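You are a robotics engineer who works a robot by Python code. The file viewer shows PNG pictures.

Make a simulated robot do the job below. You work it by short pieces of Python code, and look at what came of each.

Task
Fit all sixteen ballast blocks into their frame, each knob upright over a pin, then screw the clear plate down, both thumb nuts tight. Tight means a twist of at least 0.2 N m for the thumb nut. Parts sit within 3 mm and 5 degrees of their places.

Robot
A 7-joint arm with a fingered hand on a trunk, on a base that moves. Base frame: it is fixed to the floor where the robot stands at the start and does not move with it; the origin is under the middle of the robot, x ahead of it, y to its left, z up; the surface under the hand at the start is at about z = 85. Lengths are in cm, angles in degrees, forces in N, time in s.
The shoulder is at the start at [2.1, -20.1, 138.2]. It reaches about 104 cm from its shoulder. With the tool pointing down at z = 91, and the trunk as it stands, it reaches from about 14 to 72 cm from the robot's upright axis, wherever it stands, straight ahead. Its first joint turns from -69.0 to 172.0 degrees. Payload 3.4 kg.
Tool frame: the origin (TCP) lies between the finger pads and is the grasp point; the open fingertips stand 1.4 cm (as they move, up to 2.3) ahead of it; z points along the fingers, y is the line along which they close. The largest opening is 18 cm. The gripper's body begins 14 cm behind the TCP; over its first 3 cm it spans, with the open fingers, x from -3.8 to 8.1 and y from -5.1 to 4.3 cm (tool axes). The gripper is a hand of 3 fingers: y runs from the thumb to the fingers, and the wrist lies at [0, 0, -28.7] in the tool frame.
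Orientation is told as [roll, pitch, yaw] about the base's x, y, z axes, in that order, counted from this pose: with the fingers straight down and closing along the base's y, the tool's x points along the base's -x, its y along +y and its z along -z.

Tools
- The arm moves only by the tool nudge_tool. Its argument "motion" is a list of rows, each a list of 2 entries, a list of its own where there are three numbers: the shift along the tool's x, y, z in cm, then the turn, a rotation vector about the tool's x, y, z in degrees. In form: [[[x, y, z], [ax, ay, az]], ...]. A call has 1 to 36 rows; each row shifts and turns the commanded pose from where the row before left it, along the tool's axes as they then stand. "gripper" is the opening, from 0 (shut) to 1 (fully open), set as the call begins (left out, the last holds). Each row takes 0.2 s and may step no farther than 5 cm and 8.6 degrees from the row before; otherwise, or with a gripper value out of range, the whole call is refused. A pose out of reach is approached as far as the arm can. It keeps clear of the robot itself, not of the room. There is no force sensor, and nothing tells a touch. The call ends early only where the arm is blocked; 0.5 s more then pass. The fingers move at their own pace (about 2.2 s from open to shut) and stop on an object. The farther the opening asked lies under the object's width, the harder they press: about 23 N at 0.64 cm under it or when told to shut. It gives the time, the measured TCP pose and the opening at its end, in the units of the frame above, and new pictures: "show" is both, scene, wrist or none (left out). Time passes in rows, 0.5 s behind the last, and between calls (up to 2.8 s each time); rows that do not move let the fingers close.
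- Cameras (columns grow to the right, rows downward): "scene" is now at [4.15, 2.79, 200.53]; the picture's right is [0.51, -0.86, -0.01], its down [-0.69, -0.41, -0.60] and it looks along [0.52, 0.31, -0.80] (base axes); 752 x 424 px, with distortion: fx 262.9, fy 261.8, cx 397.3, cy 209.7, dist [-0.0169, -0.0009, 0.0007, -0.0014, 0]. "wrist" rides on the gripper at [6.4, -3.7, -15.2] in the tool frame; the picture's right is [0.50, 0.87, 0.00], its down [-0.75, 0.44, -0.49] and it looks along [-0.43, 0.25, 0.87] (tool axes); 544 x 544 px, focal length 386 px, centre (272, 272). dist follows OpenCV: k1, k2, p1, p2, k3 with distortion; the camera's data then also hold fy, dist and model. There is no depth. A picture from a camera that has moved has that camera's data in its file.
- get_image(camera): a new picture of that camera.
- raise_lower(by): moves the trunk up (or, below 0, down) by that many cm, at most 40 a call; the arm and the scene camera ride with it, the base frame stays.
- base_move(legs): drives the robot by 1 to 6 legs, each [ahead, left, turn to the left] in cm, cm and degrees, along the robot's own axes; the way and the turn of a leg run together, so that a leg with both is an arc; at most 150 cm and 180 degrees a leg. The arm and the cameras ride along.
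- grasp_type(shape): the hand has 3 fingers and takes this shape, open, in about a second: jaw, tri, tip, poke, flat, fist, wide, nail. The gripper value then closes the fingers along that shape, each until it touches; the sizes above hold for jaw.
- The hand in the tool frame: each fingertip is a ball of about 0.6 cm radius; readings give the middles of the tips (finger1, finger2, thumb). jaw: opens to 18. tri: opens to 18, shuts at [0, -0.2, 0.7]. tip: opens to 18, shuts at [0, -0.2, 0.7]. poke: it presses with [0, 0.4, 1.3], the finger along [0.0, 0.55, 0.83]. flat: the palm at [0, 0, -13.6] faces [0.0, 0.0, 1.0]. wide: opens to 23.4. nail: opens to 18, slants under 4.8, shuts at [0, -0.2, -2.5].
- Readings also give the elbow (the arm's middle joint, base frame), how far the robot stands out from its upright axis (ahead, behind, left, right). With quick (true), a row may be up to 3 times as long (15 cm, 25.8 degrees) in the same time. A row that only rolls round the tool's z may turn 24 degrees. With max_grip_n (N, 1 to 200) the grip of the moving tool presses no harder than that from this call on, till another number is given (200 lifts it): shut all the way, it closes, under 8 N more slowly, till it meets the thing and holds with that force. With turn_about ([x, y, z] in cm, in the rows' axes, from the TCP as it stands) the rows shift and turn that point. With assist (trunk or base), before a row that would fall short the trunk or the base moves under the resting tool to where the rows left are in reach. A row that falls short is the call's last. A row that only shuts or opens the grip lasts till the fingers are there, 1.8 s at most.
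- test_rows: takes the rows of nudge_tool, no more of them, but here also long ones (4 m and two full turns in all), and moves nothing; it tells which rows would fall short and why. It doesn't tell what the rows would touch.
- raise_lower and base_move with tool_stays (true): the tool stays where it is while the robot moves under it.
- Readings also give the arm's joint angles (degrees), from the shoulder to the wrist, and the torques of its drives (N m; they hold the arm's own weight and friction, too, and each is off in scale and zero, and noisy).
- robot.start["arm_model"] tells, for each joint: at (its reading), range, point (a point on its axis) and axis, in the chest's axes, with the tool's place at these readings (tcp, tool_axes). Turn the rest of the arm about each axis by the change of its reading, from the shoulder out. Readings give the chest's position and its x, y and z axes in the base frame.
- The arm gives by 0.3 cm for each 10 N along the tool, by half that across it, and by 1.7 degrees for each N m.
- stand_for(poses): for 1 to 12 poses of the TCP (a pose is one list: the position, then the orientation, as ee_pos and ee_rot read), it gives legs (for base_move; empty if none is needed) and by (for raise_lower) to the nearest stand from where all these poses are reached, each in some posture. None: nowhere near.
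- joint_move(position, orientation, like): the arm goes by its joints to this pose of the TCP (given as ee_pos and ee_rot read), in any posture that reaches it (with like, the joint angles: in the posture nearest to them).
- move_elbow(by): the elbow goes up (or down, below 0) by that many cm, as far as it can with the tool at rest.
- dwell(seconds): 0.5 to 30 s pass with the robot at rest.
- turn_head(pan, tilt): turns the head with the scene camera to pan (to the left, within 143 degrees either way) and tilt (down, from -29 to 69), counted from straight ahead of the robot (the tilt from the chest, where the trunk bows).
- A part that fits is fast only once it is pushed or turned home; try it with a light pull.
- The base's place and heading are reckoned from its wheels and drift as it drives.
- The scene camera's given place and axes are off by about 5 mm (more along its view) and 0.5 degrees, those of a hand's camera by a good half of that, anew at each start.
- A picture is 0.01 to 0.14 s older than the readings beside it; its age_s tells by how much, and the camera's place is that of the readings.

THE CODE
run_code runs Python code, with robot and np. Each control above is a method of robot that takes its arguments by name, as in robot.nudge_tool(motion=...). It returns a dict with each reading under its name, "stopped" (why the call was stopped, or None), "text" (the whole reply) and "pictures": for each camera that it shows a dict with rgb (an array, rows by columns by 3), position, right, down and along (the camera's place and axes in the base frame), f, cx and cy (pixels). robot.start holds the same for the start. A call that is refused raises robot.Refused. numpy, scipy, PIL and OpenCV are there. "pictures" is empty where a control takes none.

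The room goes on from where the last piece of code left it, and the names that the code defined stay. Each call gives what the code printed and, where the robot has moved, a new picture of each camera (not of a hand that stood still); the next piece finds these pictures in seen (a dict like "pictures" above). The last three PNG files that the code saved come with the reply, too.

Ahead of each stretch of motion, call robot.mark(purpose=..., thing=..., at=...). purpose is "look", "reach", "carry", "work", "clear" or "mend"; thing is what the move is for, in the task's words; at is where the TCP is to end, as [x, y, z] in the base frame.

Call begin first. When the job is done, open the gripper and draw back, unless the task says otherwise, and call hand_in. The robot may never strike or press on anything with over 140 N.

Request:
begin()

```text
The code runs in /workdir/runs/start0.
time_s: 0.0
ee_pos: [43.45, -44.1, 118.63]
ee_rot: [0.0, 0.0, -0.1]
opening: 18.02
shape: jaw
fingertips: [[8.28, 4.74, 0.63], [-8.25, 4.83, 0.69], [0.03, -9.62, 0.72]]
joint angles: [-16.9, 114.0, 11.6, 99.3, -68.5, 80.1, 103.5]
joint torques: [11.45, 16.21, 8.59, -3.09, 0.76, -0.09, 0.05]
elbow: [9.97, -55.05, 152.97]
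trunk travel left (down, up): [-48.7, 5.5]
robot x, y, heading: [-0.12, -0.2, 0.2]
stands out: [52.7, 25.9, 23.8, 63.5]
chest position: [0.36, -0.81, 138.12]
chest axes: [[1.0, 0.0, -0.0035], [0.0, 1.0, 0.006], [0.0035, -0.006, 1.0]]
head pan, tilt: [30.9, 52.9]
at 0 s; pictures: scene, wrist
```

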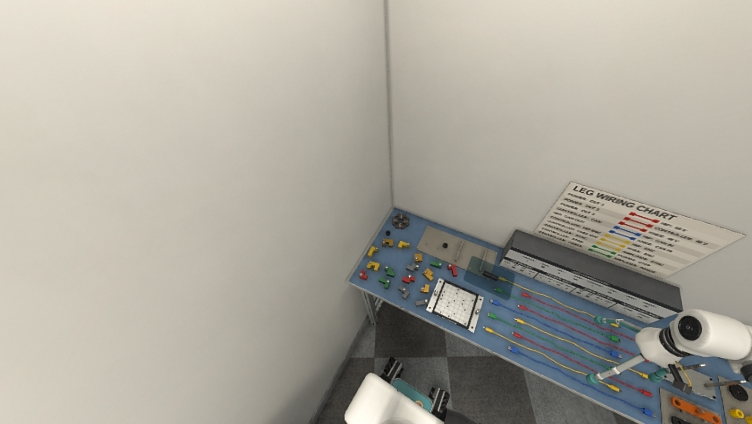

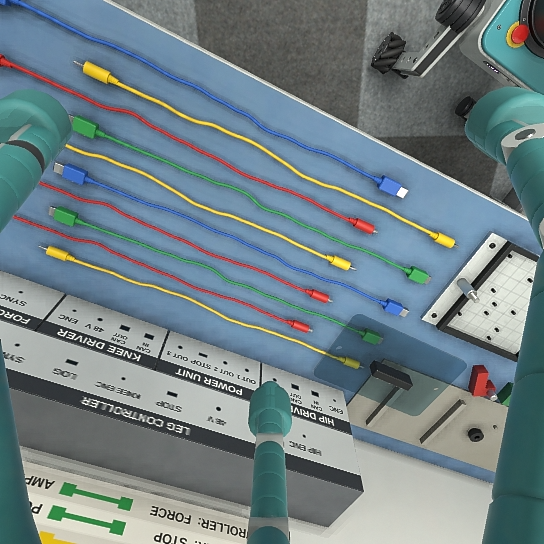

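```python
import json, cv2
from PIL import Image
for k,v in robot.start.items():
    if k!='pictures': print(k, ':', v)
for k,p in robot.start['pictures'].items():
    print(k,{a:b for a,b in p.items() if a!='rgb'})
im=robot.start['pictures']['scene']['rgb']
Image.fromarray(im[190:350,330:550]).resize((1320,960),Image.BICUBIC).save('a.png')
print([m for m in dir(robot) if not m.startswith('_')])
```

```text
stopped : None
text : time_s: 0.0
ee_pos: [43.45, -44.1, 118.63]
ee_rot: [0.0, 0.0, -0.1]
opening: 18.02
shape: jaw
fingertips: [[8.28, 4.74, 0.63], [-8.25, 4.83, 0.69], [0.03, -9.62, 0.72]]
joint angles: [-16.9, 114.0, 11.6, 99.3, -68.5, 80.1, 103.5]
joint torques: [11.45, 16.21, 8.59, -3.09, 0.76, -0.09, 0.05]
elbow: [9.97, -55.05, 152.97]
trunk travel left (down, up): [-48.7, 5.5]
robot x, y, heading: [-0.12, -0.2, 0.2]
stands out: [52.7, 25.9, 23.8, 63.5]
chest position: [0.36, -0.81, 138.12]
chest axes: [[1.0, 0.0, -0.0035], [0.0, 1.0, 0.006], [0.0035, -0.006, 1.0]]
head pan, tilt: [30.9, 52.9]
time_s : 0.0
ee_pos : [43.45, -44.1, 118.63]
ee_rot : [0.0, 0.0, -0.1]
opening : 18.02
shape : jaw
fingertips : [[8.28, 4.74, 0.63], [-8.25, 4.83, 0.69], [0.03, -9.62, 0.72]]
joint angles : [-16.9, 114.0, 11.6, 99.3, -68.5, 80.1, 103.5]
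joint torques : [11.45, 16.21, 8.59, -3.09, 0.76, -0.09, 0.05]
elbow : [9.97, -55.05, 152.97]
trunk travel left (down, up) : [-48.7, 5.5]
robot x, y, heading : [-0.12, -0.2, 0.2]
stands out : [52.7, 25.9, 23.8, 63.5]
chest position : [0.36, -0.81, 138.12]
chest axes : [[1.0, 0.0, -0.0035], [0.0, 1.0, 0.006], [0.0035, -0.006, 1.0]]
head pan, tilt : [30.9, 52.9]
arm_model : {'at': [-16.89, 114.0, 11.59, 99.31, -68.5, 80.09, 103.54], 'range': [[-66.0, 170.0], [-23.0, 147.0], [-147.0, 147.0], [2.0, 144.0], [-164.0, 164.0], [-115.0, 115.0], [-172.0, 172.0]], 'point': [[1.75, -11.78, 0.13], [1.75, -19.27, 0.18], [3.11, -29.79, 4.73], [9.45, -54.08, 15.02], [21.24, -54.34, 14.28], [42.85, -42.39, 10.09], [42.88, -42.45, 4.59]], 'axis': [[0.0, -1.0, 0.006], [-0.9574, 0.0017, 0.2888], [0.1175, -0.9112, 0.3949], [0.0662, 0.4039, 0.9124], [0.9588, 0.2274, -0.1702], [-0.2327, 0.9725, -0.012], [0.0046, -0.0112, -0.9999]], 'slides': [False, False, False, False, False, False, False], 'tcp': [42.99, -42.71, -18.63], 'tool_axes': [[-1.0, 0.0013, -0.0046], [0.0014, 0.9999, -0.0112], [0.0046, -0.0112, -0.9999]]}
scene {'position': array([  4.15,   2.79, 200.53]), 'right': array([ 0.5143, -0.8576, -0.006 ]), 'down': array([-0.6852, -0.4066, -0.6042]), 'along': array([ 0.5158,  0.3149, -0.7968]), 'f': 262.9, 'cx': 397.3, 'cy': 209.7, 'fy': 261.8, 'dist': array([-0.0169, -0.0009,  0.0007, -0.0014,  0.    ]), 'model': 'radial', 'age_s': 0.022}
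wrist {'position': array([ 37.08, -47.75, 133.96]), 'right': array([-0.4986,  0.8668, -0.0009]), 'down': array([0.7551, 0.4349, 0.4907]), 'along': array([ 0.4257,  0.2441, -0.8713]), 'f': 386.3, 'cx': 272.0, 'cy': 272.0, 'age_s': 0.039}
['Refused', 'start']
at 0 s; pictures: a.png
```

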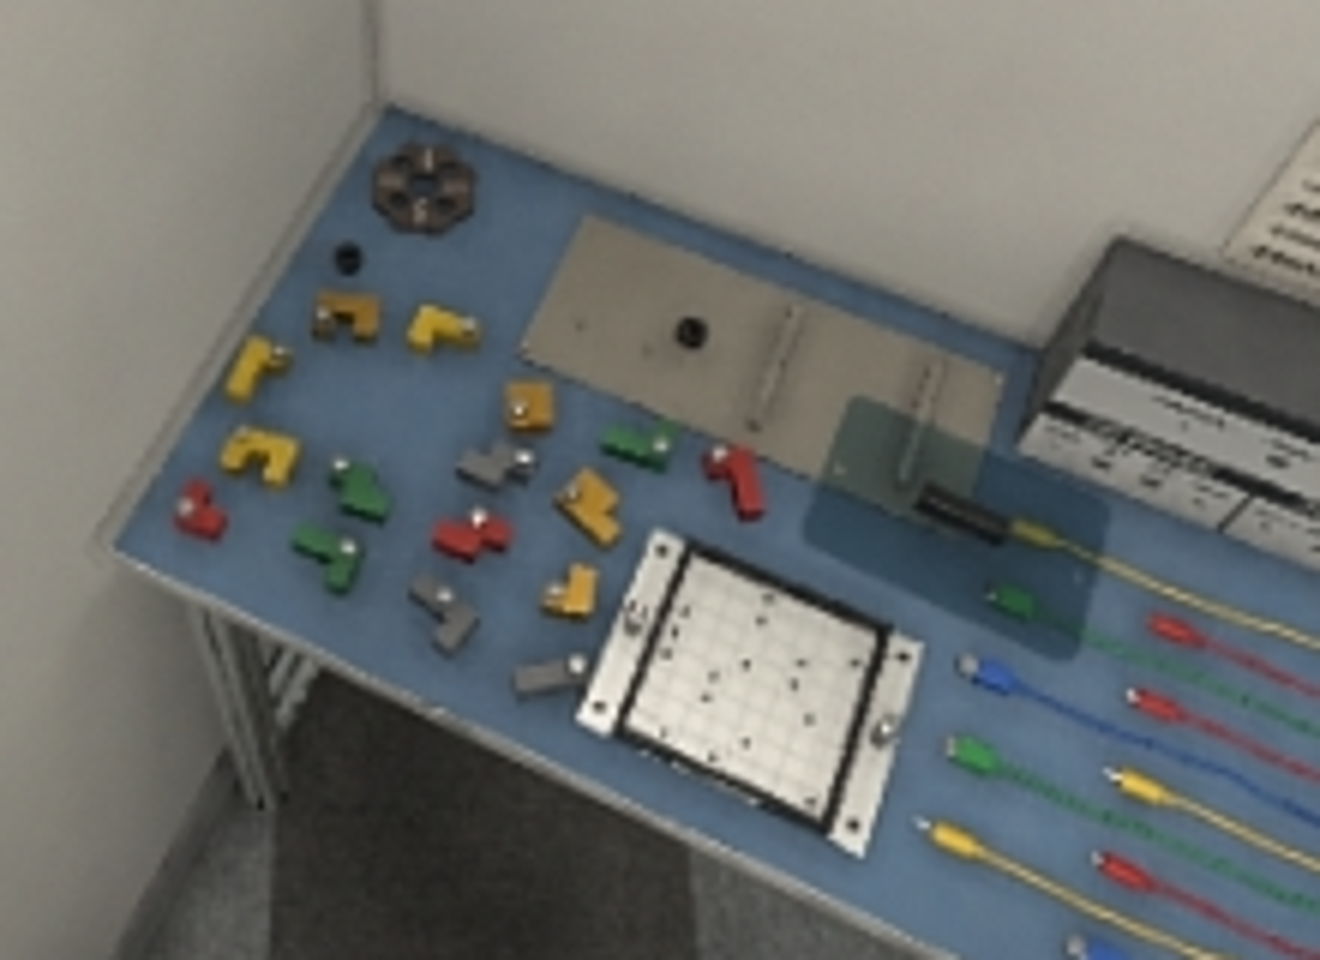

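```python
from scipy.spatial.transform import Rotation as Rot
np.set_printoptions(precision=2,suppress=True,linewidth=160)
def camR(p):
    R=np.array([p['right'],p['down'],p['along']],float)
    U,S,Vt=np.linalg.svd(R); return U@Vt
def proj(p,X):
    X=np.asarray(X,float); c=(X-np.asarray(p['position']))@camR(p).T
    x=c[...,0]/c[...,2]; y=c[...,1]/c[...,2]
    if 'dist' in p and p['dist'] is not None:
        k1,k2,p1,p2,k3=p['dist']; r2=x*x+y*y; s=1+k1*r2+k2*r2*r2+k3*r2**3
        x,y=x*s+2*p1*x*y+p2*(r2+2*x*x), y*s+p1*(r2+2*y*y)+2*p2*x*y
    return np.stack([p['f']*x+p['cx'],p.get('fy',p['f'])*y+p['cy']],-1)
def ray(p,uv):
    uv=np.asarray(uv,float)
    x=(uv[...,0]-p['cx'])/p['f']; y=(uv[...,1]-p['cy'])/p.get('fy',p['f'])
    if 'dist' in p and p['dist'] is not None:
        k1,k2,p1,p2,k3=p['dist']; x0,y0=x,y
        for _ in range(8):
            r2=x*x+y*y; s=1+k1*r2+k2*r2*r2+k3*r2**3
            x,y=(x0-2*p1*x*y-p2*(r2+2*x*x))/s,(y0-p1*(r2+2*y*y)-2*p2*x*y)/s
    d=np.stack([x,y,np.ones_like(x)],-1)@camR(p)
    return d/np.linalg.norm(d,axis=-1,keepdims=True)
def onz(p,uv,z):
    d=ray(p,uv); o=np.asarray(p['position']); t=(z-o[2])/d[...,2]
    return o+d*t[...,None] if d.ndim>1 else o+d*t
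def tri(obs):
    A=np.zeros((3,3)); b=np.zeros(3)
    for p,uv in obs:
        d=ray(p,uv); M=np.eye(3)-np.outer(d,d); A+=M; b+=M@np.asarray(p['position'])
    X=np.linalg.solve(A,b)
    return X,[np.round(proj(p,X)-uv,1) for p,uv in obs]
def top(p,z,x0,x1,y0,y1,s=15,grid=5,interp=cv2.INTER_CUBIC):
    # picture up = +x, picture left = +y
    H=int((x1-x0)*s); W=int((y1-y0)*s)
    xs=x1-(np.arange(H)+.5)/s; ys=y1-(np.arange(W)+.5)/s
    X=np.stack([np.repeat(xs[:,None],W,1),np.repeat(ys[None],H,0),np.full((H,W),z)],-1)
    uv=proj(p,X).astype(np.float32)
    o=cv2.remap(p['rgb'],uv[...,0],uv[...,1],interp)
    if grid:
        for x in np.arange(np.ceil(x0/grid)*grid,x1,grid):
            r=int((x1-x)*s); cv2.line(o,(0,r),(12,r),(255,0,255),1); cv2.putText(o,'%g'%x,(14,r+4),0,.45,(255,0,255),1)
        for y in np.arange(np.ceil(y0/grid)*grid,y1,grid):
            c=int((y1-y)*s); cv2.line(o,(c,0),(c,12),(255,0,255),1); cv2.putText(o,'%g'%y,(c-8,26),0,.45,(255,0,255),1)
    return o
def save(a,n): Image.fromarray(np.ascontiguousarray(a)).save(n)
def crop(p,u0,u1,v0,v1,s,n=None,ticks=10):
    im=p['rgb'] if isinstance(p,dict) else p
    o=cv2.resize(im[v0:v1,u0:u1],None,fx=s,fy=s,interpolation=cv2.INTER_CUBIC)
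    if ticks:
        for u in range((u0//ticks+1)*ticks,u1,ticks):
            c=int((u-u0+.5)*s); cv2.line(o,(c,0),(c,8),(255,0,255),1); cv2.putText(o,str(u),(c-12,20),0,.38,(255,0,255),1)
        for v in range((v0//ticks+1)*ticks,v1,ticks):
            r=int((v-v0+.5)*s); cv2.line(o,(0,r),(8,r),(255,0,255),1); cv2.putText(o,str(v),(10,r+4),0,.38,(255,0,255),1)
    if n: save(o,n)
    return o
S0=robot.start['pictures']['scene']; W0=robot.start['pictures']['wrist']
ims=[robot.get_image(camera='scene')['pictures']['scene'] for i in range(12)]
S0a=dict(ims[0]); S0a['rgb']=np.mean([i['rgb'] for i in ims],0).astype(np.uint8)
print([i['position'] for i in ims[:3]])
save(top(S0a,85,25,85,-25,65,s=15),'a.png')
crop(W0,300,544,220,500,4,'b.png',20)
```

```text
[array([  4.15,   2.79, 200.53]), array([  4.15,   2.79, 200.53]), array([  4.15,   2.79, 200.53])]
at 0 s; pictures: a.png, b.png
```

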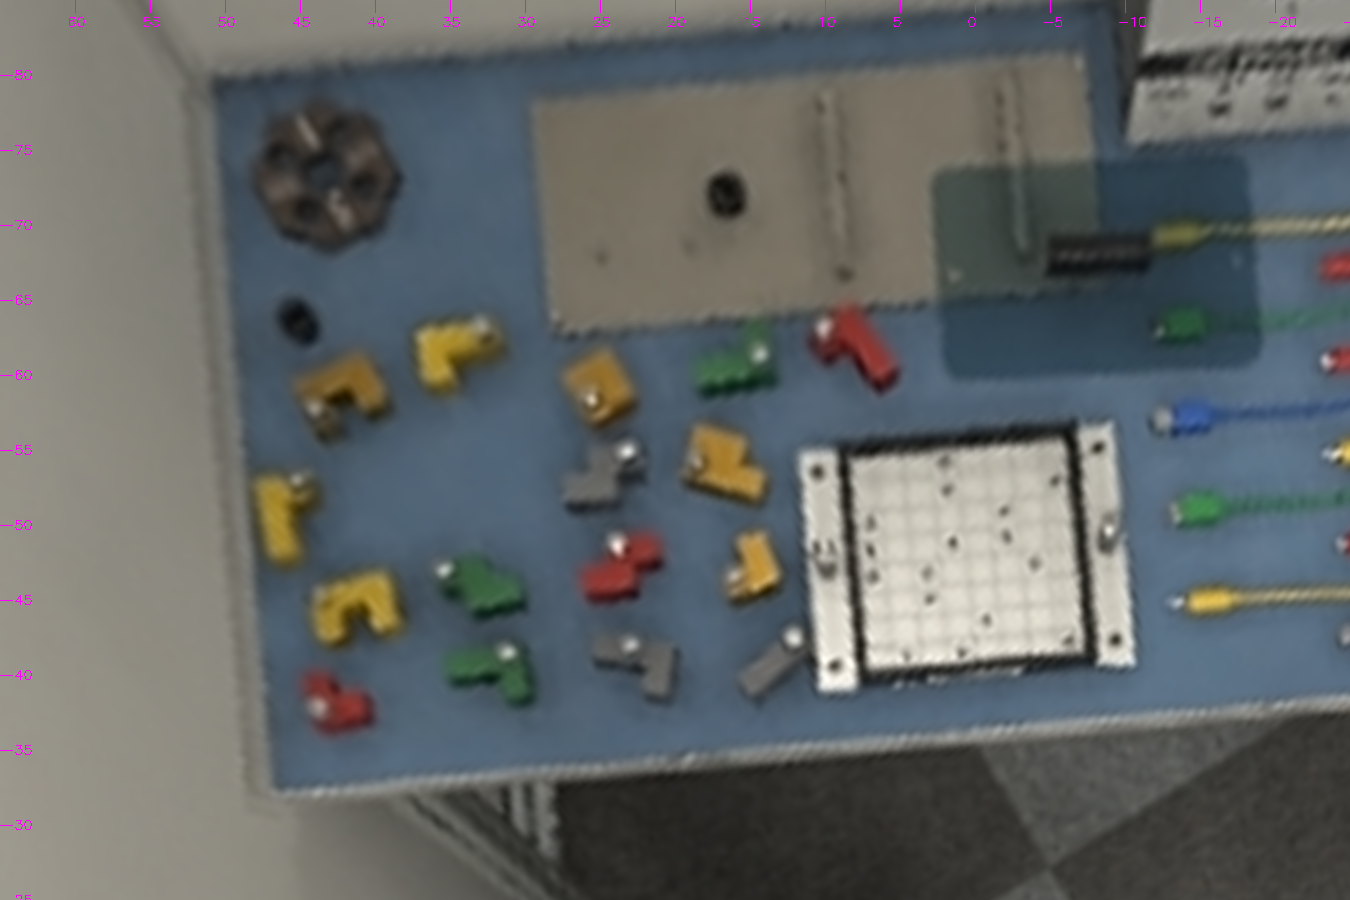

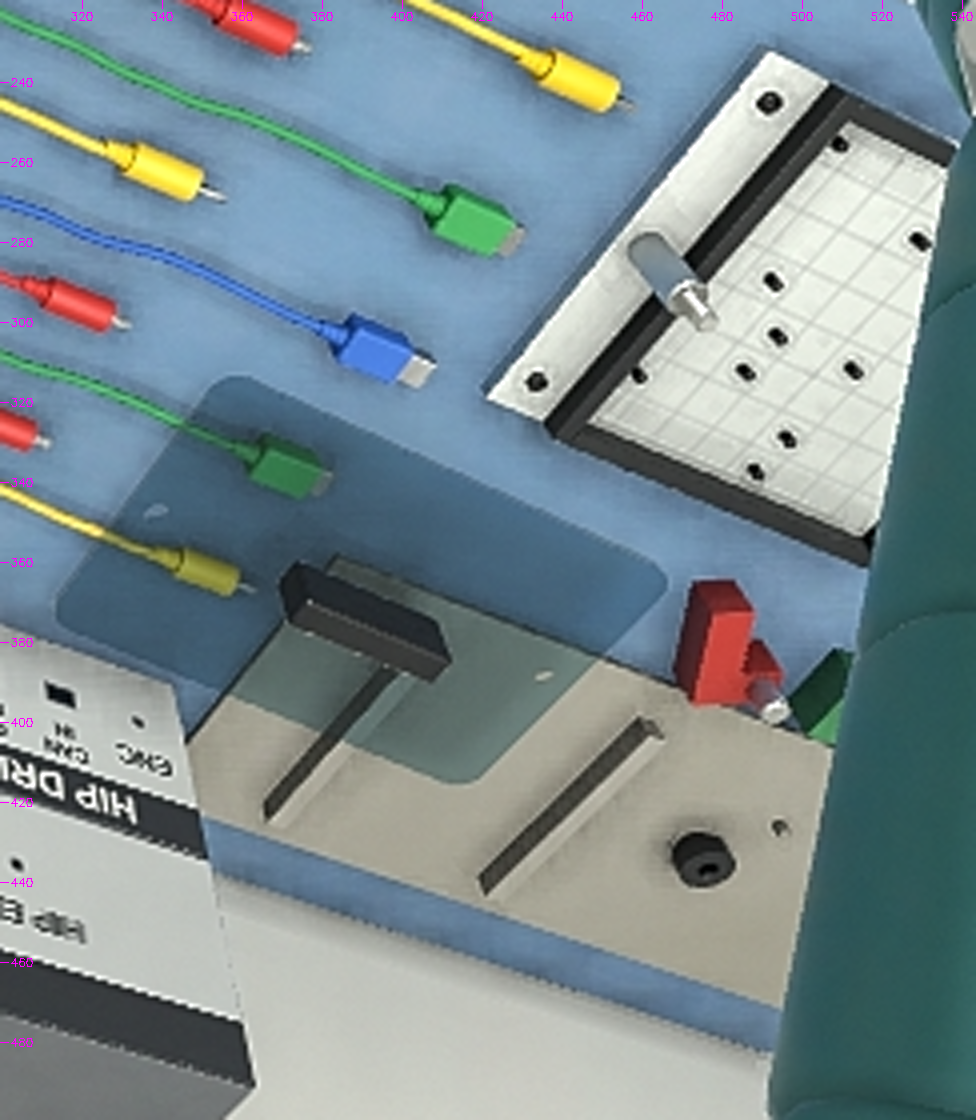

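```python
def s(u,v): return np.array([330+(u+.5)/6-.5,190+(v+.5)/6-.5])
def w(u,v): return np.array([300+(u+.5)/4-.5,220+(v+.5)/4-.5])
for n,a,b in [('frame corner',s(864,857),w(768,50)),('frame c2',s(925,645),w(487,393)),('screw',s(852,824),w(769,101)),('screw2',s(903,657),w(537,381)),('plate hole L',s(838,469),w(544,675)),('plate hole R',s(1078,577),w(155,511)),('nut',s(691,330),w(708,868)),('red knob',s(719,456),w(773,711)),('handle',s(962,508),w(370,632)),('stud top',s(886,728),w(706,318)),('mat corner',s(1003,374),w(187,745)),('green plug',s(1012,601),w(287,470)),('pin',s(810,801),w(840,144))]:
    print(n,*tri([(S0,a),(W0,b)]))
AM=robot.start['arm_model']
R0=np.array([[-1,0,0],[0,1,0],[0,0,-1.]])
def rpy2R(r): return Rot.from_euler('xyz',r,degrees=True).as_matrix()@R0
def R2rpy(R): return Rot.from_matrix(R@R0.T).as_euler('xyz',degrees=True)
print(robot.stand_for(poses=[[[63,45,88],[0,0,0]],[[38,43,89],[0,0,0]],[[72,16,88],[0,0,0]],[[67,-8,90],[0,0,0]],[[42,-6,89],[0,0,0]],[[53,45,89],[0,0,60]]]))
crop(S0a,300,752,300,424,3,'a.png',20)
```

```text
frame corner [ 40.65 -10.84  84.85] [array([-0.1,  0.4]), array([-0.4,  1.1])]
frame c2 [56.84 -9.36 84.53] [array([-0.1,  0.3]), array([-0.4,  0.8])]
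screw [42.13 -9.36 84.88] [array([-0.1,  0.6]), array([-0.7,  1.7])]
screw2 [55.21 -8.25 84.73] [array([-0. ,  0.1]), array([-0.1,  0.1])]
plate hole L [66.27  1.44 85.94] [array([ 0.1, -0.2]), array([ 0.3, -0.5])]
plate hole R [ 67.81 -17.53  84.87] [array([ 0.1, -0.2]), array([ 0.3, -0.5])]
nut [71.88 16.56 85.91] [array([ 0.2, -0.3]), array([ 0.5, -0.9])]
red knob [62.05  9.82 87.27] [array([ 0.3, -0.5]), array([ 0.7, -1.4])]
handle [67.16 -7.85 87.44] [array([ 0., -0.]), array([ 0. , -0.1])]
stud top [48.36 -8.55 89.02] [array([ 0.2, -0.6]), array([ 0.8, -1.8])]
mat corner [81.14 -6.99 83.47] [array([-1.4,  1.9]), array([-3.1,  5.4])]
green plug [ 63.65 -13.86  84.46] [array([ 0.1, -0.2]), array([ 0.2, -0.4])]
pin [42.01 -6.24 85.23] [array([-0.1,  0.5]), array([-0.5,  1.3])]
Traceback (most recent call last):
  File "code3", line 10, in <module>
    print(robot.stand_for(poses=[[[63,45,88],[0,0,0]],[[38,43,89],[0,0,0]],[[72,16,88],[0,0,0]],[[67,-8,90],[0,0,0]],[[42,-6,89],[0,0,0]],[[53,45,89],[0,0,60]]]))
          ~~~~~~~~~~~~~~~^^^^^^^^^^^^^^^^^^^^^^^^^^^^^^^^^^^^^^^^^^^^^^^^^^^^^^^^^^^^^^^^^^^^^^^^^^^^^^^^^^^^^^^^^^^^^^^^^^^^^^^^^^^^^^^^^^^^^^^^^^^^^^^^^^^^^^^^
Refused: a pose must be a list of 6 entries
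at 0 s; pictures: none, as the robot has not moved
```

```python
print(robot.stand_for(poses=[[63,45,88,0,0,0],[38,43,89,0,0,0],[72,16,88,0,0,0],[67,-8,90,0,0,0],[42,-6,89,0,0,0],[53,45,89,0,0,60]]))
at=np.array(AM['at']); rng=np.array(AM['range']); PT=np.array(AM['point']); AX=np.array(AM['axis']); AX/=np.linalg.norm(AX,axis=1)[:,None]
T0p=np.array(AM['tcp']); T0R=np.array(AM['tool_axes']).T
def fk(q):
    R=np.eye(3); t=np.zeros(3); pts=[];axs=[]
    for i in range(7):
        pts.append(R@PT[i]+t); axs.append(R@AX[i])
        Ri=Rot.from_rotvec(AX[i]*np.radians(q[i]-at[i])).as_matrix()
        t=R@(PT[i]-Ri@PT[i])+t; R=R@Ri
    return R@T0p+t,R@T0R,np.array(pts),np.array(axs)
def ik(p,R,q0,it=150):
    q=np.array(q0,float); mid=rng.mean(1); half=(rng[:,1]-rng[:,0])/2
    for _ in range(it):
        x,Rc,pts,axs=fk(q)
        e=np.r_[p-x,30*Rot.from_matrix(R@Rc.T).as_rotvec()]
        J=np.r_[np.cross(axs,x-pts).T,30*axs.T]
        Ji=J.T@np.linalg.inv(J@J.T+4*np.eye(6))
        g=-((q-mid)/half)**3*0.05
        dq=Ji@e+(np.eye(7)-Ji@J)@g*(1 if _<it-30 else 0)
        dq*=min(1,.3/np.abs(dq).max())
        q=np.clip(q+np.degrees(dq),rng[:,0],rng[:,1])
    return q,np.linalg.norm(e)
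def chest(bx,by,h,dz): return np.array([bx+.4,by-.6,138.1+dz]),Rot.from_euler('z',h,degrees=True).as_matrix()
for st in [(0,0,0,0),(5,12,4,-10),(5,14,4,-18),(3,10,20,-10)]:
    c,Rc=chest(*st); print(st)
    for P in [(63,45,87),(38,43,87),(53,45,87),(72,16,86),(67,-8,88),(48,0,88),(48,0,105)]:
        out=[]
        for yaw in (-120,-60,0,60,120,180):
            q,e=ik(Rc.T@(np.array(P)-c),Rc.T@rpy2R([0,0,yaw]),at,80); out.append('%.1f'%e)
            if yaw==0: qq=q
        print('  ',P,out,qq.round(0))
crop(S0a,300,752,300,424,3,'a.png',20)
```

```text
{'stopped': None, 'text': 'legs: [[22.5, 15.0, 0.0]]\nby: 0.0', 'legs': [[22.5, 15.0, 0.0]], 'by': 0.0, 'pictures': {}}
(0, 0, 0, 0)
   (63, 45, 87) ['74.2', '79.0', '74.4', '75.1', '75.1', '71.9'] [-66. 147.  58.  72. -75.  51. 172.]
   (38, 43, 87) ['65.7', '66.0', '63.7', '67.0', '67.0', '64.2'] [-66. 147.  69.  99. -94.  67. 172.]
   (53, 45, 87) ['70.4', '70.4', '69.1', '71.4', '71.4', '68.2'] [-66. 147.  62.  82. -84.  55. 172.]
   (72, 16, 86) ['58.3', '53.0', '54.9', '54.9', '54.9', '54.0'] [-66. 147.  45.  61. -55.  47. 138.]
   (67, -8, 88) ['34.8', '30.4', '31.5', '31.5', '31.5', '30.4'] [-66. 147.  34.  65. -49.  46. 119.]
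   (48, 0, 88) ['24.2', '29.7', '25.5', '25.5', '25.5', '25.1'] [-66. 147.  44.  95. -80.  44. 161.]
   (48, 0, 105) ['26.1', '18.8', '12.0', '12.0', '12.0', '9.3'] [-66. 147.  58.  97. -74.  63. 156.]
(5, 12, 4, -10)
   (63, 45, 87) ['51.7', '56.3', '52.7', '52.7', '52.7', '52.7'] [-66. 147.  60.  73. -69.  58. 166.]
   (38, 43, 87) ['44.6', '44.6', '42.0', '45.7', '45.7', '45.7'] [-66. 147.  68. 104. -88.  64. 172.]
   (53, 45, 87) ['48.1', '53.7', '47.5', '49.1', '49.1', '49.2'] [-66. 147.  62.  86. -76.  58. 172.]
   (72, 16, 86) ['38.2', '28.1', '30.8', '30.8', '30.8', '30.8'] [-66. 147.  45.  65. -56.  56. 132.]
   (67, -8, 88) ['18.3', '4.1', '4.6', '4.6', '4.6', '4.6'] [-66. 147.  28.  76. -51.  50. 114.]
   (48, 0, 88) ['0.1', '12.0', '0.0', '0.0', '0.0', '0.0'] [-63. 147.  34. 111. -78.  45. 156.]
   (48, 0, 105) ['20.3', '7.4', '0.0', '0.0', '0.0', '0.0'] [-37. 147.  28. 115. -55.  54. 141.]
(5, 14, 4, -18)
   (63, 45, 87) ['52.2', '48.9', '47.2', '47.2', '47.2', '47.2'] [-66. 147.  65.  72. -67.  65. 163.]
   (38, 43, 87) ['38.2', '45.5', '34.7', '39.3', '39.3', '39.3'] [-66. 147.  69. 104. -80.  64. 172.]
   (53, 45, 87) ['42.3', '46.9', '42.3', '43.3', '43.3', '43.3'] [-66. 147.  67.  85. -72.  65. 172.]
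   (72, 16, 86) ['33.2', '21.7', '24.3', '24.3', '24.3', '24.3'] [-66. 147.  50.  64. -58.  65. 130.]
   (67, -8, 88) ['16.0', '0.1', '0.0', '0.0', '0.0', '0.0'] [-60. 147.  27.  78. -49.  57. 111.]
   (48, 0, 88) ['16.6', '7.9', '0.0', '0.0', '0.0', '0.0'] [-47. 147.  25. 115. -65.  46. 145.]
   (48, 0, 105) ['22.2', '5.3', '0.0', '0.0', '0.0', '0.0'] [-28. 144.  28. 113. -49.  64. 134.]
(3, 10, 20, -10)
   (63, 45, 87) ['48.4', '45.1', '42.6', '42.6', '42.6', '42.6'] [-66. 147.  51.  63. -59.  58. 158.]
   (38, 43, 87) ['35.3', '42.8', '32.8', '36.5', '36.5', '36.5'] [-66. 147.  58.  96. -80.  57. 172.]
   (53, 45, 87) ['38.1', '44.0', '38.8', '39.2', '39.2', '39.2'] [-66. 147.  56.  76. -68.  57. 172.]
   (72, 16, 86) ['28.9', '16.8', '18.6', '18.6', '18.6', '18.6'] [-66. 147.  32.  63. -46.  53. 129.]
   (67, -8, 88) ['11.7', '0.0', '0.0', '0.0', '0.0', '0.0'] [-59. 136.  13.  83. -49.  45. 116.]
   (48, 0, 88) ['0.0', '8.2', '0.0', '0.0', '0.0', '0.0'] [-52. 139.  16. 116. -78.  38. 160.]
   (48, 0, 105) ['19.8', '6.9', '0.0', '0.0', '0.0', '0.0'] [-26. 136.  14. 120. -59.  56. 147.]
at 0 s; pictures: scene, wrist, a.png
```

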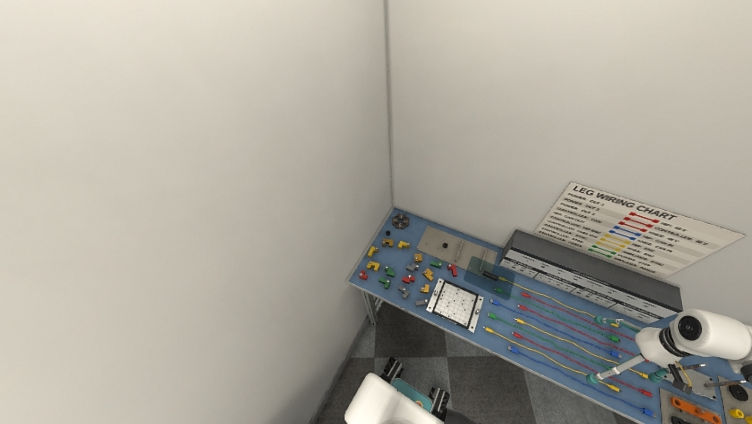

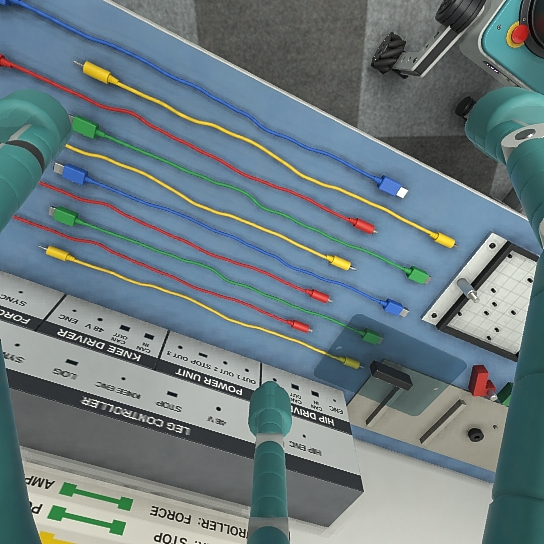

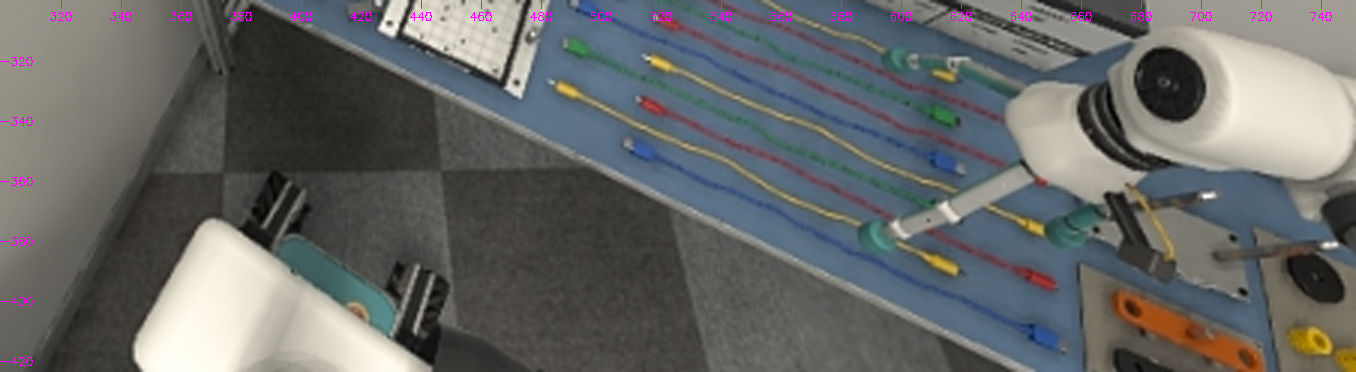

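```python
from scipy.optimize import least_squares
def rv(a,th):
    K=np.array([[0,-a[2],a[1]],[a[2],0,-a[0]],[-a[1],a[0],0]]); return np.eye(3)+np.sin(th)*K+(1-np.cos(th))*K@K
def fk(q):
    R=np.eye(3); t=np.zeros(3); pts=[];axs=[]
    for i in range(7):
        pts.append(R@PT[i]+t); axs.append(R@AX[i])
        Ri=rv(AX[i],np.radians(q[i]-at[i]))
        t=R@(PT[i]-Ri@PT[i])+t; R=R@Ri
    return R@T0p+t,R@T0R,np.array(pts),np.array(axs)
mid=rng.mean(1); half=(rng[:,1]-rng[:,0])/2
def ik(p,R,q0,free7=False):
    lo=rng[:,0].copy(); hi=rng[:,1].copy()
    if free7: lo[6]=-720; hi[6]=720
    wq=np.array([1,1,1,1,1,1,0.])
    def f(q):
        x,Rc,pts,axs=fk(q)
        return np.r_[x-p,30*Rot.from_matrix(Rc@R.T).as_rotvec(),0.3*wq*((q-mid)/half)**3]
    def jac(q):
        x,Rc,pts,axs=fk(q)
        return np.r_[np.cross(axs,x-pts).T*np.pi/180,30*axs.T*np.pi/180,np.diag(0.9*wq*((q-mid)/half)**2/half)]
    r=least_squares(f,np.clip(q0,lo+.01,hi-.01),jac,bounds=(lo,hi),max_nfev=60)
    return r.x,np.linalg.norm(r.fun[:6])
for uv in [(349,357),(330,391),(315,417),(362,334)]: print('wall foot',onz(S0,uv,0))
for uv in [(391,357),(401,364),(432,386),(447,392),(440,419)]: print('wheel',onz(S0,uv,8))
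print('leg',onz(S0,(374,324),0))
for st in [(10,14,4,-5),(10,10,30,-5),(10,8,45,-5),(12,10,45,0),(12,10,45,-10),(10,10,60,-5),(10,14,90,-5)]:
    c,Rc=chest(*st); print(st)
    for P in [(63,45,87),(38,43,87),(72,16,86),(67,-8,88),(48,0,88),(48,0,105)]:
        q,e=ik(Rc.T@(np.array(P)-c),Rc.T@rpy2R([0,0,0]),at,True)
        print('  ',P,'%.1f'%e,q.round(0),(Rc@fk(q)[2][3]+c).round(0))
```

```text
wall foot [10.12 45.64  0.  ]
wall foot [-11.44  44.29   0.  ]
wall foot [-26.4   43.59   0.  ]
wall foot [26.43 46.55  0.  ]
wheel [23.85 20.61  8.  ]
wheel [23.74 13.04  8.  ]
wheel [23.24 -9.27  8.  ]
wheel [ 25.12 -18.45   8.  ]
wheel [ 11.19 -20.48   8.  ]
leg [36.36 43.04  0.  ]
(10, 14, 4, -5)
   (63, 45, 87) 32.6 [-66. 147.  48. 109. -71.  30. 154.] [ 46. -22. 145.]
   (38, 43, 87) 29.9 [-66. 147.  50. 127. -83.  32. 176.] [ 46. -22. 145.]
   (72, 16, 86) 16.1 [-66. 147.  35.  96. -64.  34. 135.] [ 46. -23. 145.]
   (67, -8, 88) 1.6 [-66. 147.  19.  87. -52.  37. 116.] [ 46. -24. 144.]
   (48, 0, 88) 0.3 [-66. 147.  29. 117. -90.  39. 167.] [ 46. -23. 144.]
   (48, 0, 105) 0.0 [-48. 135.  39. 124. -74.  60. 155.] [ 38. -30. 151.]
(10, 10, 30, -5)
   (63, 45, 87) 19.8 [-66. 147.  39.  97. -65.  34. 164.] [ 58.  -7. 145.]
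   (38, 43, 87) 21.1 [-66. 147.  45. 118. -80.  34. 192.] [ 58.  -7. 145.]
   (72, 16, 86) 3.8 [-66. 147.  17.  87. -50.  34. 140.] [ 59.  -8. 144.]
   (67, -8, 88) 0.0 [-50. 118.   5.  99. -73.  41. 135.] [ 52. -28. 143.]
   (48, 0, 88) 0.0 [ -57.  124.   17.  129. -106.   44.  188.] [ 55. -23. 143.]
   (48, 0, 105) 0.0 [-18. 113.   9. 137. -82.  67. 170.] [ 46. -33. 147.]
(10, 8, 45, -5)
   (63, 45, 87) 12.1 [-66. 147.  30.  90. -58.  36. 167.] [ 61.   3. 144.]
   (38, 43, 87) 15.0 [-66. 147.  41. 113. -79.  36. 201.] [ 61.   4. 145.]
   (72, 16, 86) 0.0 [-66. 134.  15.  87. -57.  38. 148.] [ 63.  -6. 142.]
   (67, -8, 88) 0.0 [  9. 103. -49. 105. -85.  49. 141.] [ 53. -31. 140.]
   (48, 0, 88) 0.0 [   8.   94.  -44.  135. -114.   63.  184.] [ 54. -31. 134.]
   (48, 0, 105) 0.0 [ 29. 113. -39. 143. -84.  69. 174.] [ 48. -34. 146.]
(12, 10, 45, 0)
   (63, 45, 87) 13.8 [-66. 147.  26.  94. -59.  29. 168.] [ 63.   5. 149.]
   (38, 43, 87) 17.5 [-66. 147.  36. 116. -82.  31. 203.] [ 63.   6. 150.]
   (72, 16, 86) 0.8 [-66. 147.  -7.  95. -22.  16. 123.] [ 64.   4. 149.]
   (67, -8, 88) 0.0 [  7. 100. -54. 104. -90.  42. 143.] [ 55. -29. 143.]
   (48, 0, 88) 0.0 [  10.   91.  -55.  134. -124.   59.  188.] [ 56. -29. 137.]
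   (48, 0, 105) 0.9 [ 10. 119. -38. 144. -91.  52. 176.] [ 51. -28. 156.]
(12, 10, 45, -10)
   (63, 45, 87) 8.2 [-66. 147.  36.  90. -62.  44. 171.] [ 63.   6. 140.]
   (38, 43, 87) 12.1 [-66. 147.  47. 115. -80.  43. 206.] [ 63.   6. 140.]
   (72, 16, 86) 0.0 [-56. 128.  15.  95. -66.  44. 153.] [ 64.  -9. 139.]
   (67, -8, 88) 0.0 [ 22. 111. -60. 111. -82.  50. 139.] [ 52. -31. 139.]
   (48, 0, 88) 0.0 [  11.  105.  -45.  143. -109.   58.  186.] [ 55. -29. 136.]
   (48, 0, 105) 0.8 [ 117.  106. -102.  144.  -81.  105.  175.] [ 50. -34. 124.]
(10, 10, 60, -5)
   (63, 45, 87) 2.6 [-66. 147.  15.  85. -46.  35. 165.] [ 61.  18. 144.]
   (38, 43, 87) 6.8 [-66. 147.  34. 111. -81.  38. 214.] [ 60.  19. 145.]
   (72, 16, 86) 0.0 [ 28.  87. -54.  95. -95.  64. 158.] [ 63. -15. 131.]
   (67, -8, 88) 0.0 [ 15. 119. -84. 109. -63.  23. 124.] [ 56. -20. 149.]
   (48, 0, 88) 0.0 [  28.  112.  -82.  140. -121.   43.  194.] [ 57. -21. 144.]
   (48, 0, 105) 1.9 [ 98. 134. -93. 144. -89.  96. 161.] [ 42. -35. 130.]
(10, 14, 90, -5)
   (63, 45, 87) 0.0 [  7.  99. -44.  99. -86.  52. 183.] [ 68.  17. 137.]
   (38, 43, 87) 0.0 [ -59.  126.   17.  125. -104.   41.  245.] [ 60.  37. 143.]
   (72, 16, 86) 0.0 [  16.  121. -107.  111.  -13.    8.   95.] [ 64.   9. 149.]
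   (67, -8, 88) 0.0 [ -27.  107. -108.  101. -100.  -46.  187.] [ 67.  18. 141.]
   (48, 0, 88) 0.0 [  48.  142. -137.  138. -140.   19.  196.] [ 55.  -8. 151.]
   (48, 0, 105) 0.0 [ -40.  129. -119.  142.  -99.  -59.  161.] [ 61.  28. 151.]
at 0 s; pictures: none, as the robot has not moved
```

```python
rs=np.random.RandomState(0)
seeds=[at,[60,20,-60,60,-60,90,150],[90,60,-90,70,-90,90,150],[40,70,-50,90,-80,80,150],[120,30,-120,60,-60,70,150],[70,0,0,40,0,100,100]]
def best(p,R):
    sol=[]
    for s0 in seeds:
        q,e=ik(p,R,np.array(s0,float),True)
        sol.append((e>0.2,e if e>.2 else np.abs((q-mid)/half)[:6].max(),q))
    sol.sort(key=lambda a:a[:2]); return sol[0]
for st in [(5,14,4,-5),(12,15,4,-5),(12,15,4,-15),(10,10,30,-5),(10,10,30,-15),(10,10,45,-5),(10,10,45,-15)]:
    c,Rc=chest(*st); print(st)
    for P in [(63,45,87),(38,43,87),(72,16,86),(67,-8,88),(48,0,88),(48,0,105)]:
        f,e,q=best(Rc.T@(np.array(P)-c),Rc.T@rpy2R([0,0,0]))
        print('  ',P,'FAIL' if f else 'ok','%.2f'%e,q.round(0),(Rc@fk(q)[2][3]+c).round(0))
```

```text
(5, 14, 4, -5)
   (63, 45, 87) FAIL 2.44 [  72.  -23.  -78.   20. -113.   77.  137.] [ 40.  14. 123.]
   (38, 43, 87) ok 0.88 [  74.  -13.  -99.   73. -104.   80.  182.] [ 43.   8. 122.]
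   (72, 16, 86) ok 0.66 [ 76.  10. -93.  40. -94.  76. 125.] [ 46.  -7. 124.]
   (67, -8, 88) ok 0.65 [ 76.  44. -92.  69. -95.  75. 120.] [ 39. -28. 126.]
   (48, 0, 88) ok 0.66 [  74.   52.  -95.  109. -105.   76.  153.] [ 36. -32. 126.]
   (48, 0, 105) ok 0.74 [  98.   54. -100.  114.  -86.   85.  154.] [ 35. -33. 137.]
(12, 15, 4, -5)
   (63, 45, 87) ok 0.96 [  74.  -20.  -93.   34. -101.   79.  149.] [ 48.  13. 123.]
   (38, 43, 87) ok 0.89 [  72.  -13. -100.   83. -107.   82.  193.] [ 49.  10. 122.]
   (72, 16, 86) ok 0.66 [ 77.  20. -96.  63. -96.  75. 139.] [ 52. -12. 125.]
   (67, -8, 88) ok 0.65 [ 74.  53. -92.  86. -98.  75. 128.] [ 42. -32. 126.]
   (48, 0, 88) ok 0.67 [  71.   57.  -95.  121. -110.   78.  160.] [ 40. -34. 125.]
   (48, 0, 105) ok 0.76 [ 98.  60. -99. 127. -88.  86. 161.] [ 40. -35. 136.]
(12, 15, 4, -15)
   (63, 45, 87) ok 0.93 [ 85. -17. -96.  42. -90.  83. 153.] [ 50.  12. 120.]
   (38, 43, 87) ok 0.90 [ 88. -14. -99.  88. -92.  81. 196.] [ 51.  10. 121.]
   (72, 16, 86) ok 0.69 [ 87.  22. -99.  70. -89.  79. 142.] [ 53. -14. 121.]
   (67, -8, 88) ok 0.71 [ 87.  56. -96.  90. -91.  82. 129.] [ 42. -33. 122.]
   (48, 0, 88) ok 0.75 [ 87.  59. -97. 126. -97.  82. 161.] [ 40. -34. 122.]
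   (48, 0, 105) ok 0.80 [ 113.   59. -100.  125.  -74.   92.  159.] [ 39. -34. 132.]
(10, 10, 30, -5)
   (63, 45, 87) ok 0.66 [ 77.   6. -95.  46. -95.  76. 160.] [ 55.  11. 124.]
   (38, 43, 87) ok 0.69 [  78.    5. -102.   84. -101.   76.  202.] [ 54.  12. 125.]
   (72, 16, 86) ok 0.64 [ 73.  47. -92.  76. -98.  74. 150.] [ 58. -15. 125.]
   (67, -8, 88) ok 0.62 [ 51.  81. -71.  98. -99.  71. 138.] [ 47. -35. 129.]
   (48, 0, 88) ok 0.80 [  49.   78.  -76.  130. -113.   75.  173.] [ 48. -34. 127.]
   (48, 0, 105) ok 0.89 [ 80.  84. -79. 136. -90.  91. 172.] [ 47. -36. 133.]
(10, 10, 30, -15)
   (63, 45, 87) ok 0.71 [ 87.   9. -98.  52. -87.  81. 163.] [ 56.  10. 121.]
   (38, 43, 87) ok 0.69 [  91.    5. -102.   89.  -89.   78.  204.] [ 55.  13. 123.]
   (72, 16, 86) ok 0.70 [ 85.  50. -96.  82. -91.  80. 152.] [ 59. -17. 121.]
   (67, -8, 88) ok 0.69 [-29. 111.   3. 103. -76.  59. 135.] [ 48. -32. 134.]
   (48, 0, 88) ok 0.88 [-34. 116.  11. 135. -92.  57. 176.] [ 49. -30. 136.]
   (48, 0, 105) ok 0.86 [ -1. 115.   9. 134. -67.  78. 164.] [ 42. -35. 140.]
(10, 10, 45, -5)
   (63, 45, 87) ok 0.65 [ 77.  28. -95.  62. -95.  75. 170.] [ 60.  11. 125.]
   (38, 43, 87) ok 0.69 [  79.   20. -102.   93. -102.   75.  211.] [ 58.  15. 126.]
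   (72, 16, 86) ok 0.63 [ 64.  68. -83.  87. -99.  72. 155.] [ 61. -16. 126.]
   (67, -8, 88) ok 0.51 [ 11. 105. -54. 105. -83.  46. 138.] [ 52. -29. 141.]
   (48, 0, 88) ok 0.88 [   8.   98.  -47.  136. -114.   57.  184.] [ 54. -29. 137.]
   (48, 0, 105) ok 0.99 [-45.  67.  55. 144. -93. 107. 171.] [ 46. -34. 123.]
(10, 10, 45, -15)
   (63, 45, 87) ok 0.70 [ 88.  30. -98.  68. -88.  80. 172.] [ 62.  10. 122.]
   (38, 43, 87) ok 0.70 [  91.   21. -102.   98.  -91.   78.  212.] [ 59.  15. 123.]
   (72, 16, 86) ok 0.71 [ 77.  71. -87.  92. -94.  81. 156.] [ 61. -17. 120.]
   (67, -8, 88) ok 0.60 [ 29. 113. -59. 110. -78.  58. 135.] [ 48. -32. 135.]
   (48, 0, 88) ok 0.97 [ 21. 111. -48. 142. -97.  59. 176.] [ 50. -31. 135.]
   (48, 0, 105) ok 0.96 [ 48. 119. -38. 141. -68.  83. 164.] [ 42. -35. 137.]
at 0 s; pictures: none, as the robot has not moved
```

```python
def show(r,keys=('stopped','time_s','ee_pos','ee_rot','opening','fingertips','joint angles')):
    print({k:r.get(k) for k in keys})
LOG=[]
def keep(r):
    global last
    last=r; LOG.append(r); return r
robot.mark(purpose='reach',thing='ballast blocks and frame (stand in reach of them)',at=[67,-7,118.6])
r=keep(robot.base_move(legs=[[11.2,7.6,28]])); print(r['text'])
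robot.mark(purpose='look',thing='ballast blocks and frame',at=r['ee_pos'])
r=keep(robot.turn_head(pan=-18,tilt=62)); print(r['text'])
```

```text
time_s: 2.4
ee_pos: [67.98, -9.41, 118.69]
ee_rot: [0.2, 0.1, 27.3]
opening: 18.02
shape: jaw
fingertips: [[8.28, 4.74, 0.63], [-8.25, 4.83, 0.69], [0.03, -9.62, 0.72]]
joint angles: [-16.9, 114.0, 11.6, 99.3, -68.4, 80.1, 103.5]
joint torques: [11.06, 16.68, 8.41, -2.94, 0.65, -0.16, 0.05]
elbow: [43.39, -34.58, 152.64]
trunk travel left (down, up): [-48.7, 5.5]
robot x, y, heading: [8.91, 10.02, 27.3]
stands out: [52.6, 28.4, 26.6, 63.5]
chest position: [9.81, 9.15, 138.06]
chest axes: [[0.8878, 0.4602, -0.0034], [-0.4601, 0.8878, 0.006], [0.0058, -0.0037, 1.0]]
head pan, tilt: [30.9, 52.9]
time_s: 3.9
ee_pos: [68.02, -9.44, 118.68]
ee_rot: [0.2, 0.1, 27.3]
opening: 18.02
shape: jaw
fingertips: [[8.28, 4.74, 0.63], [-8.25, 4.83, 0.69], [0.03, -9.62, 0.72]]
joint angles: [-16.9, 114.0, 11.6, 99.3, -68.5, 80.1, 103.5]
joint torques: [11.23, 15.95, 8.16, -2.89, 0.76, -0.07, 0.07]
elbow: [43.1, -34.67, 152.59]
trunk travel left (down, up): [-48.7, 5.5]
robot x, y, heading: [8.92, 10.0, 27.3]
stands out: [52.7, 28.4, 26.6, 63.5]
chest position: [9.82, 9.15, 138.06]
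chest axes: [[0.8879, 0.4601, -0.0035], [-0.46, 0.8879, 0.0059], [0.0058, -0.0036, 1.0]]
head pan, tilt: [-18.0, 62.1]
at 4 s; pictures: scene, wrist
```

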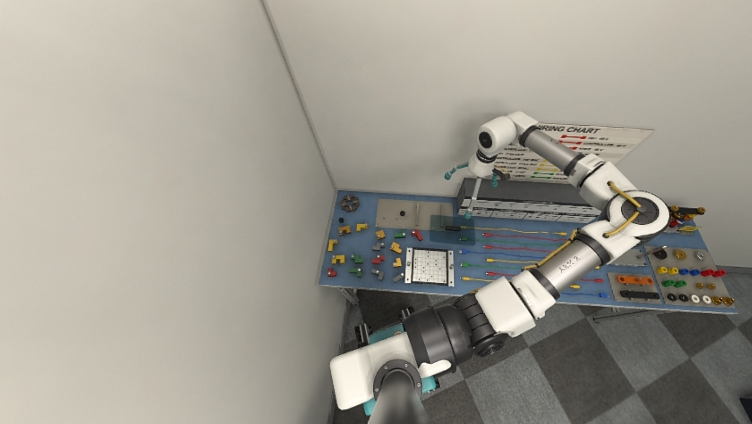

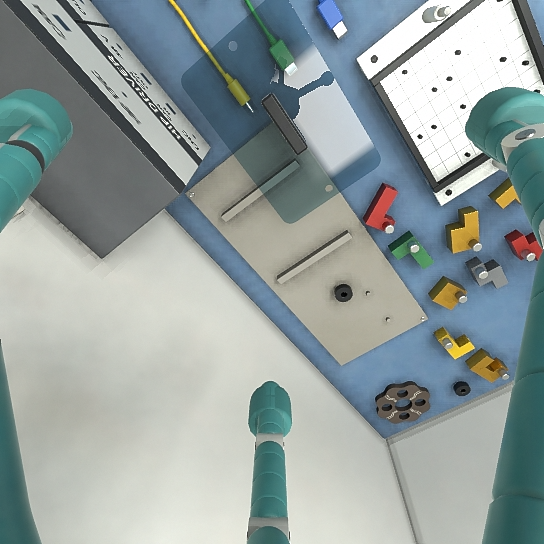

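```python
def avg(cam,n=6):
    ims=[robot.get_image(camera=cam)['pictures'][cam] for i in range(n)]
    p=dict(ims[-1]); p['rgb']=np.mean([i['rgb'] for i in ims],0).round().astype(np.uint8); return p
S1=avg('scene',10); W1=avg('wrist',6); W1['read']=last
crop(W1,320,544,160,440,4,'a.png',20)
save(top(S1,85.8,25,85,-25,55,s=16),'b.png')
crop(W1,170,544,0,240,3,'c.png',20)
```

```text
at 4 s; pictures: a.png, b.png, c.png
```

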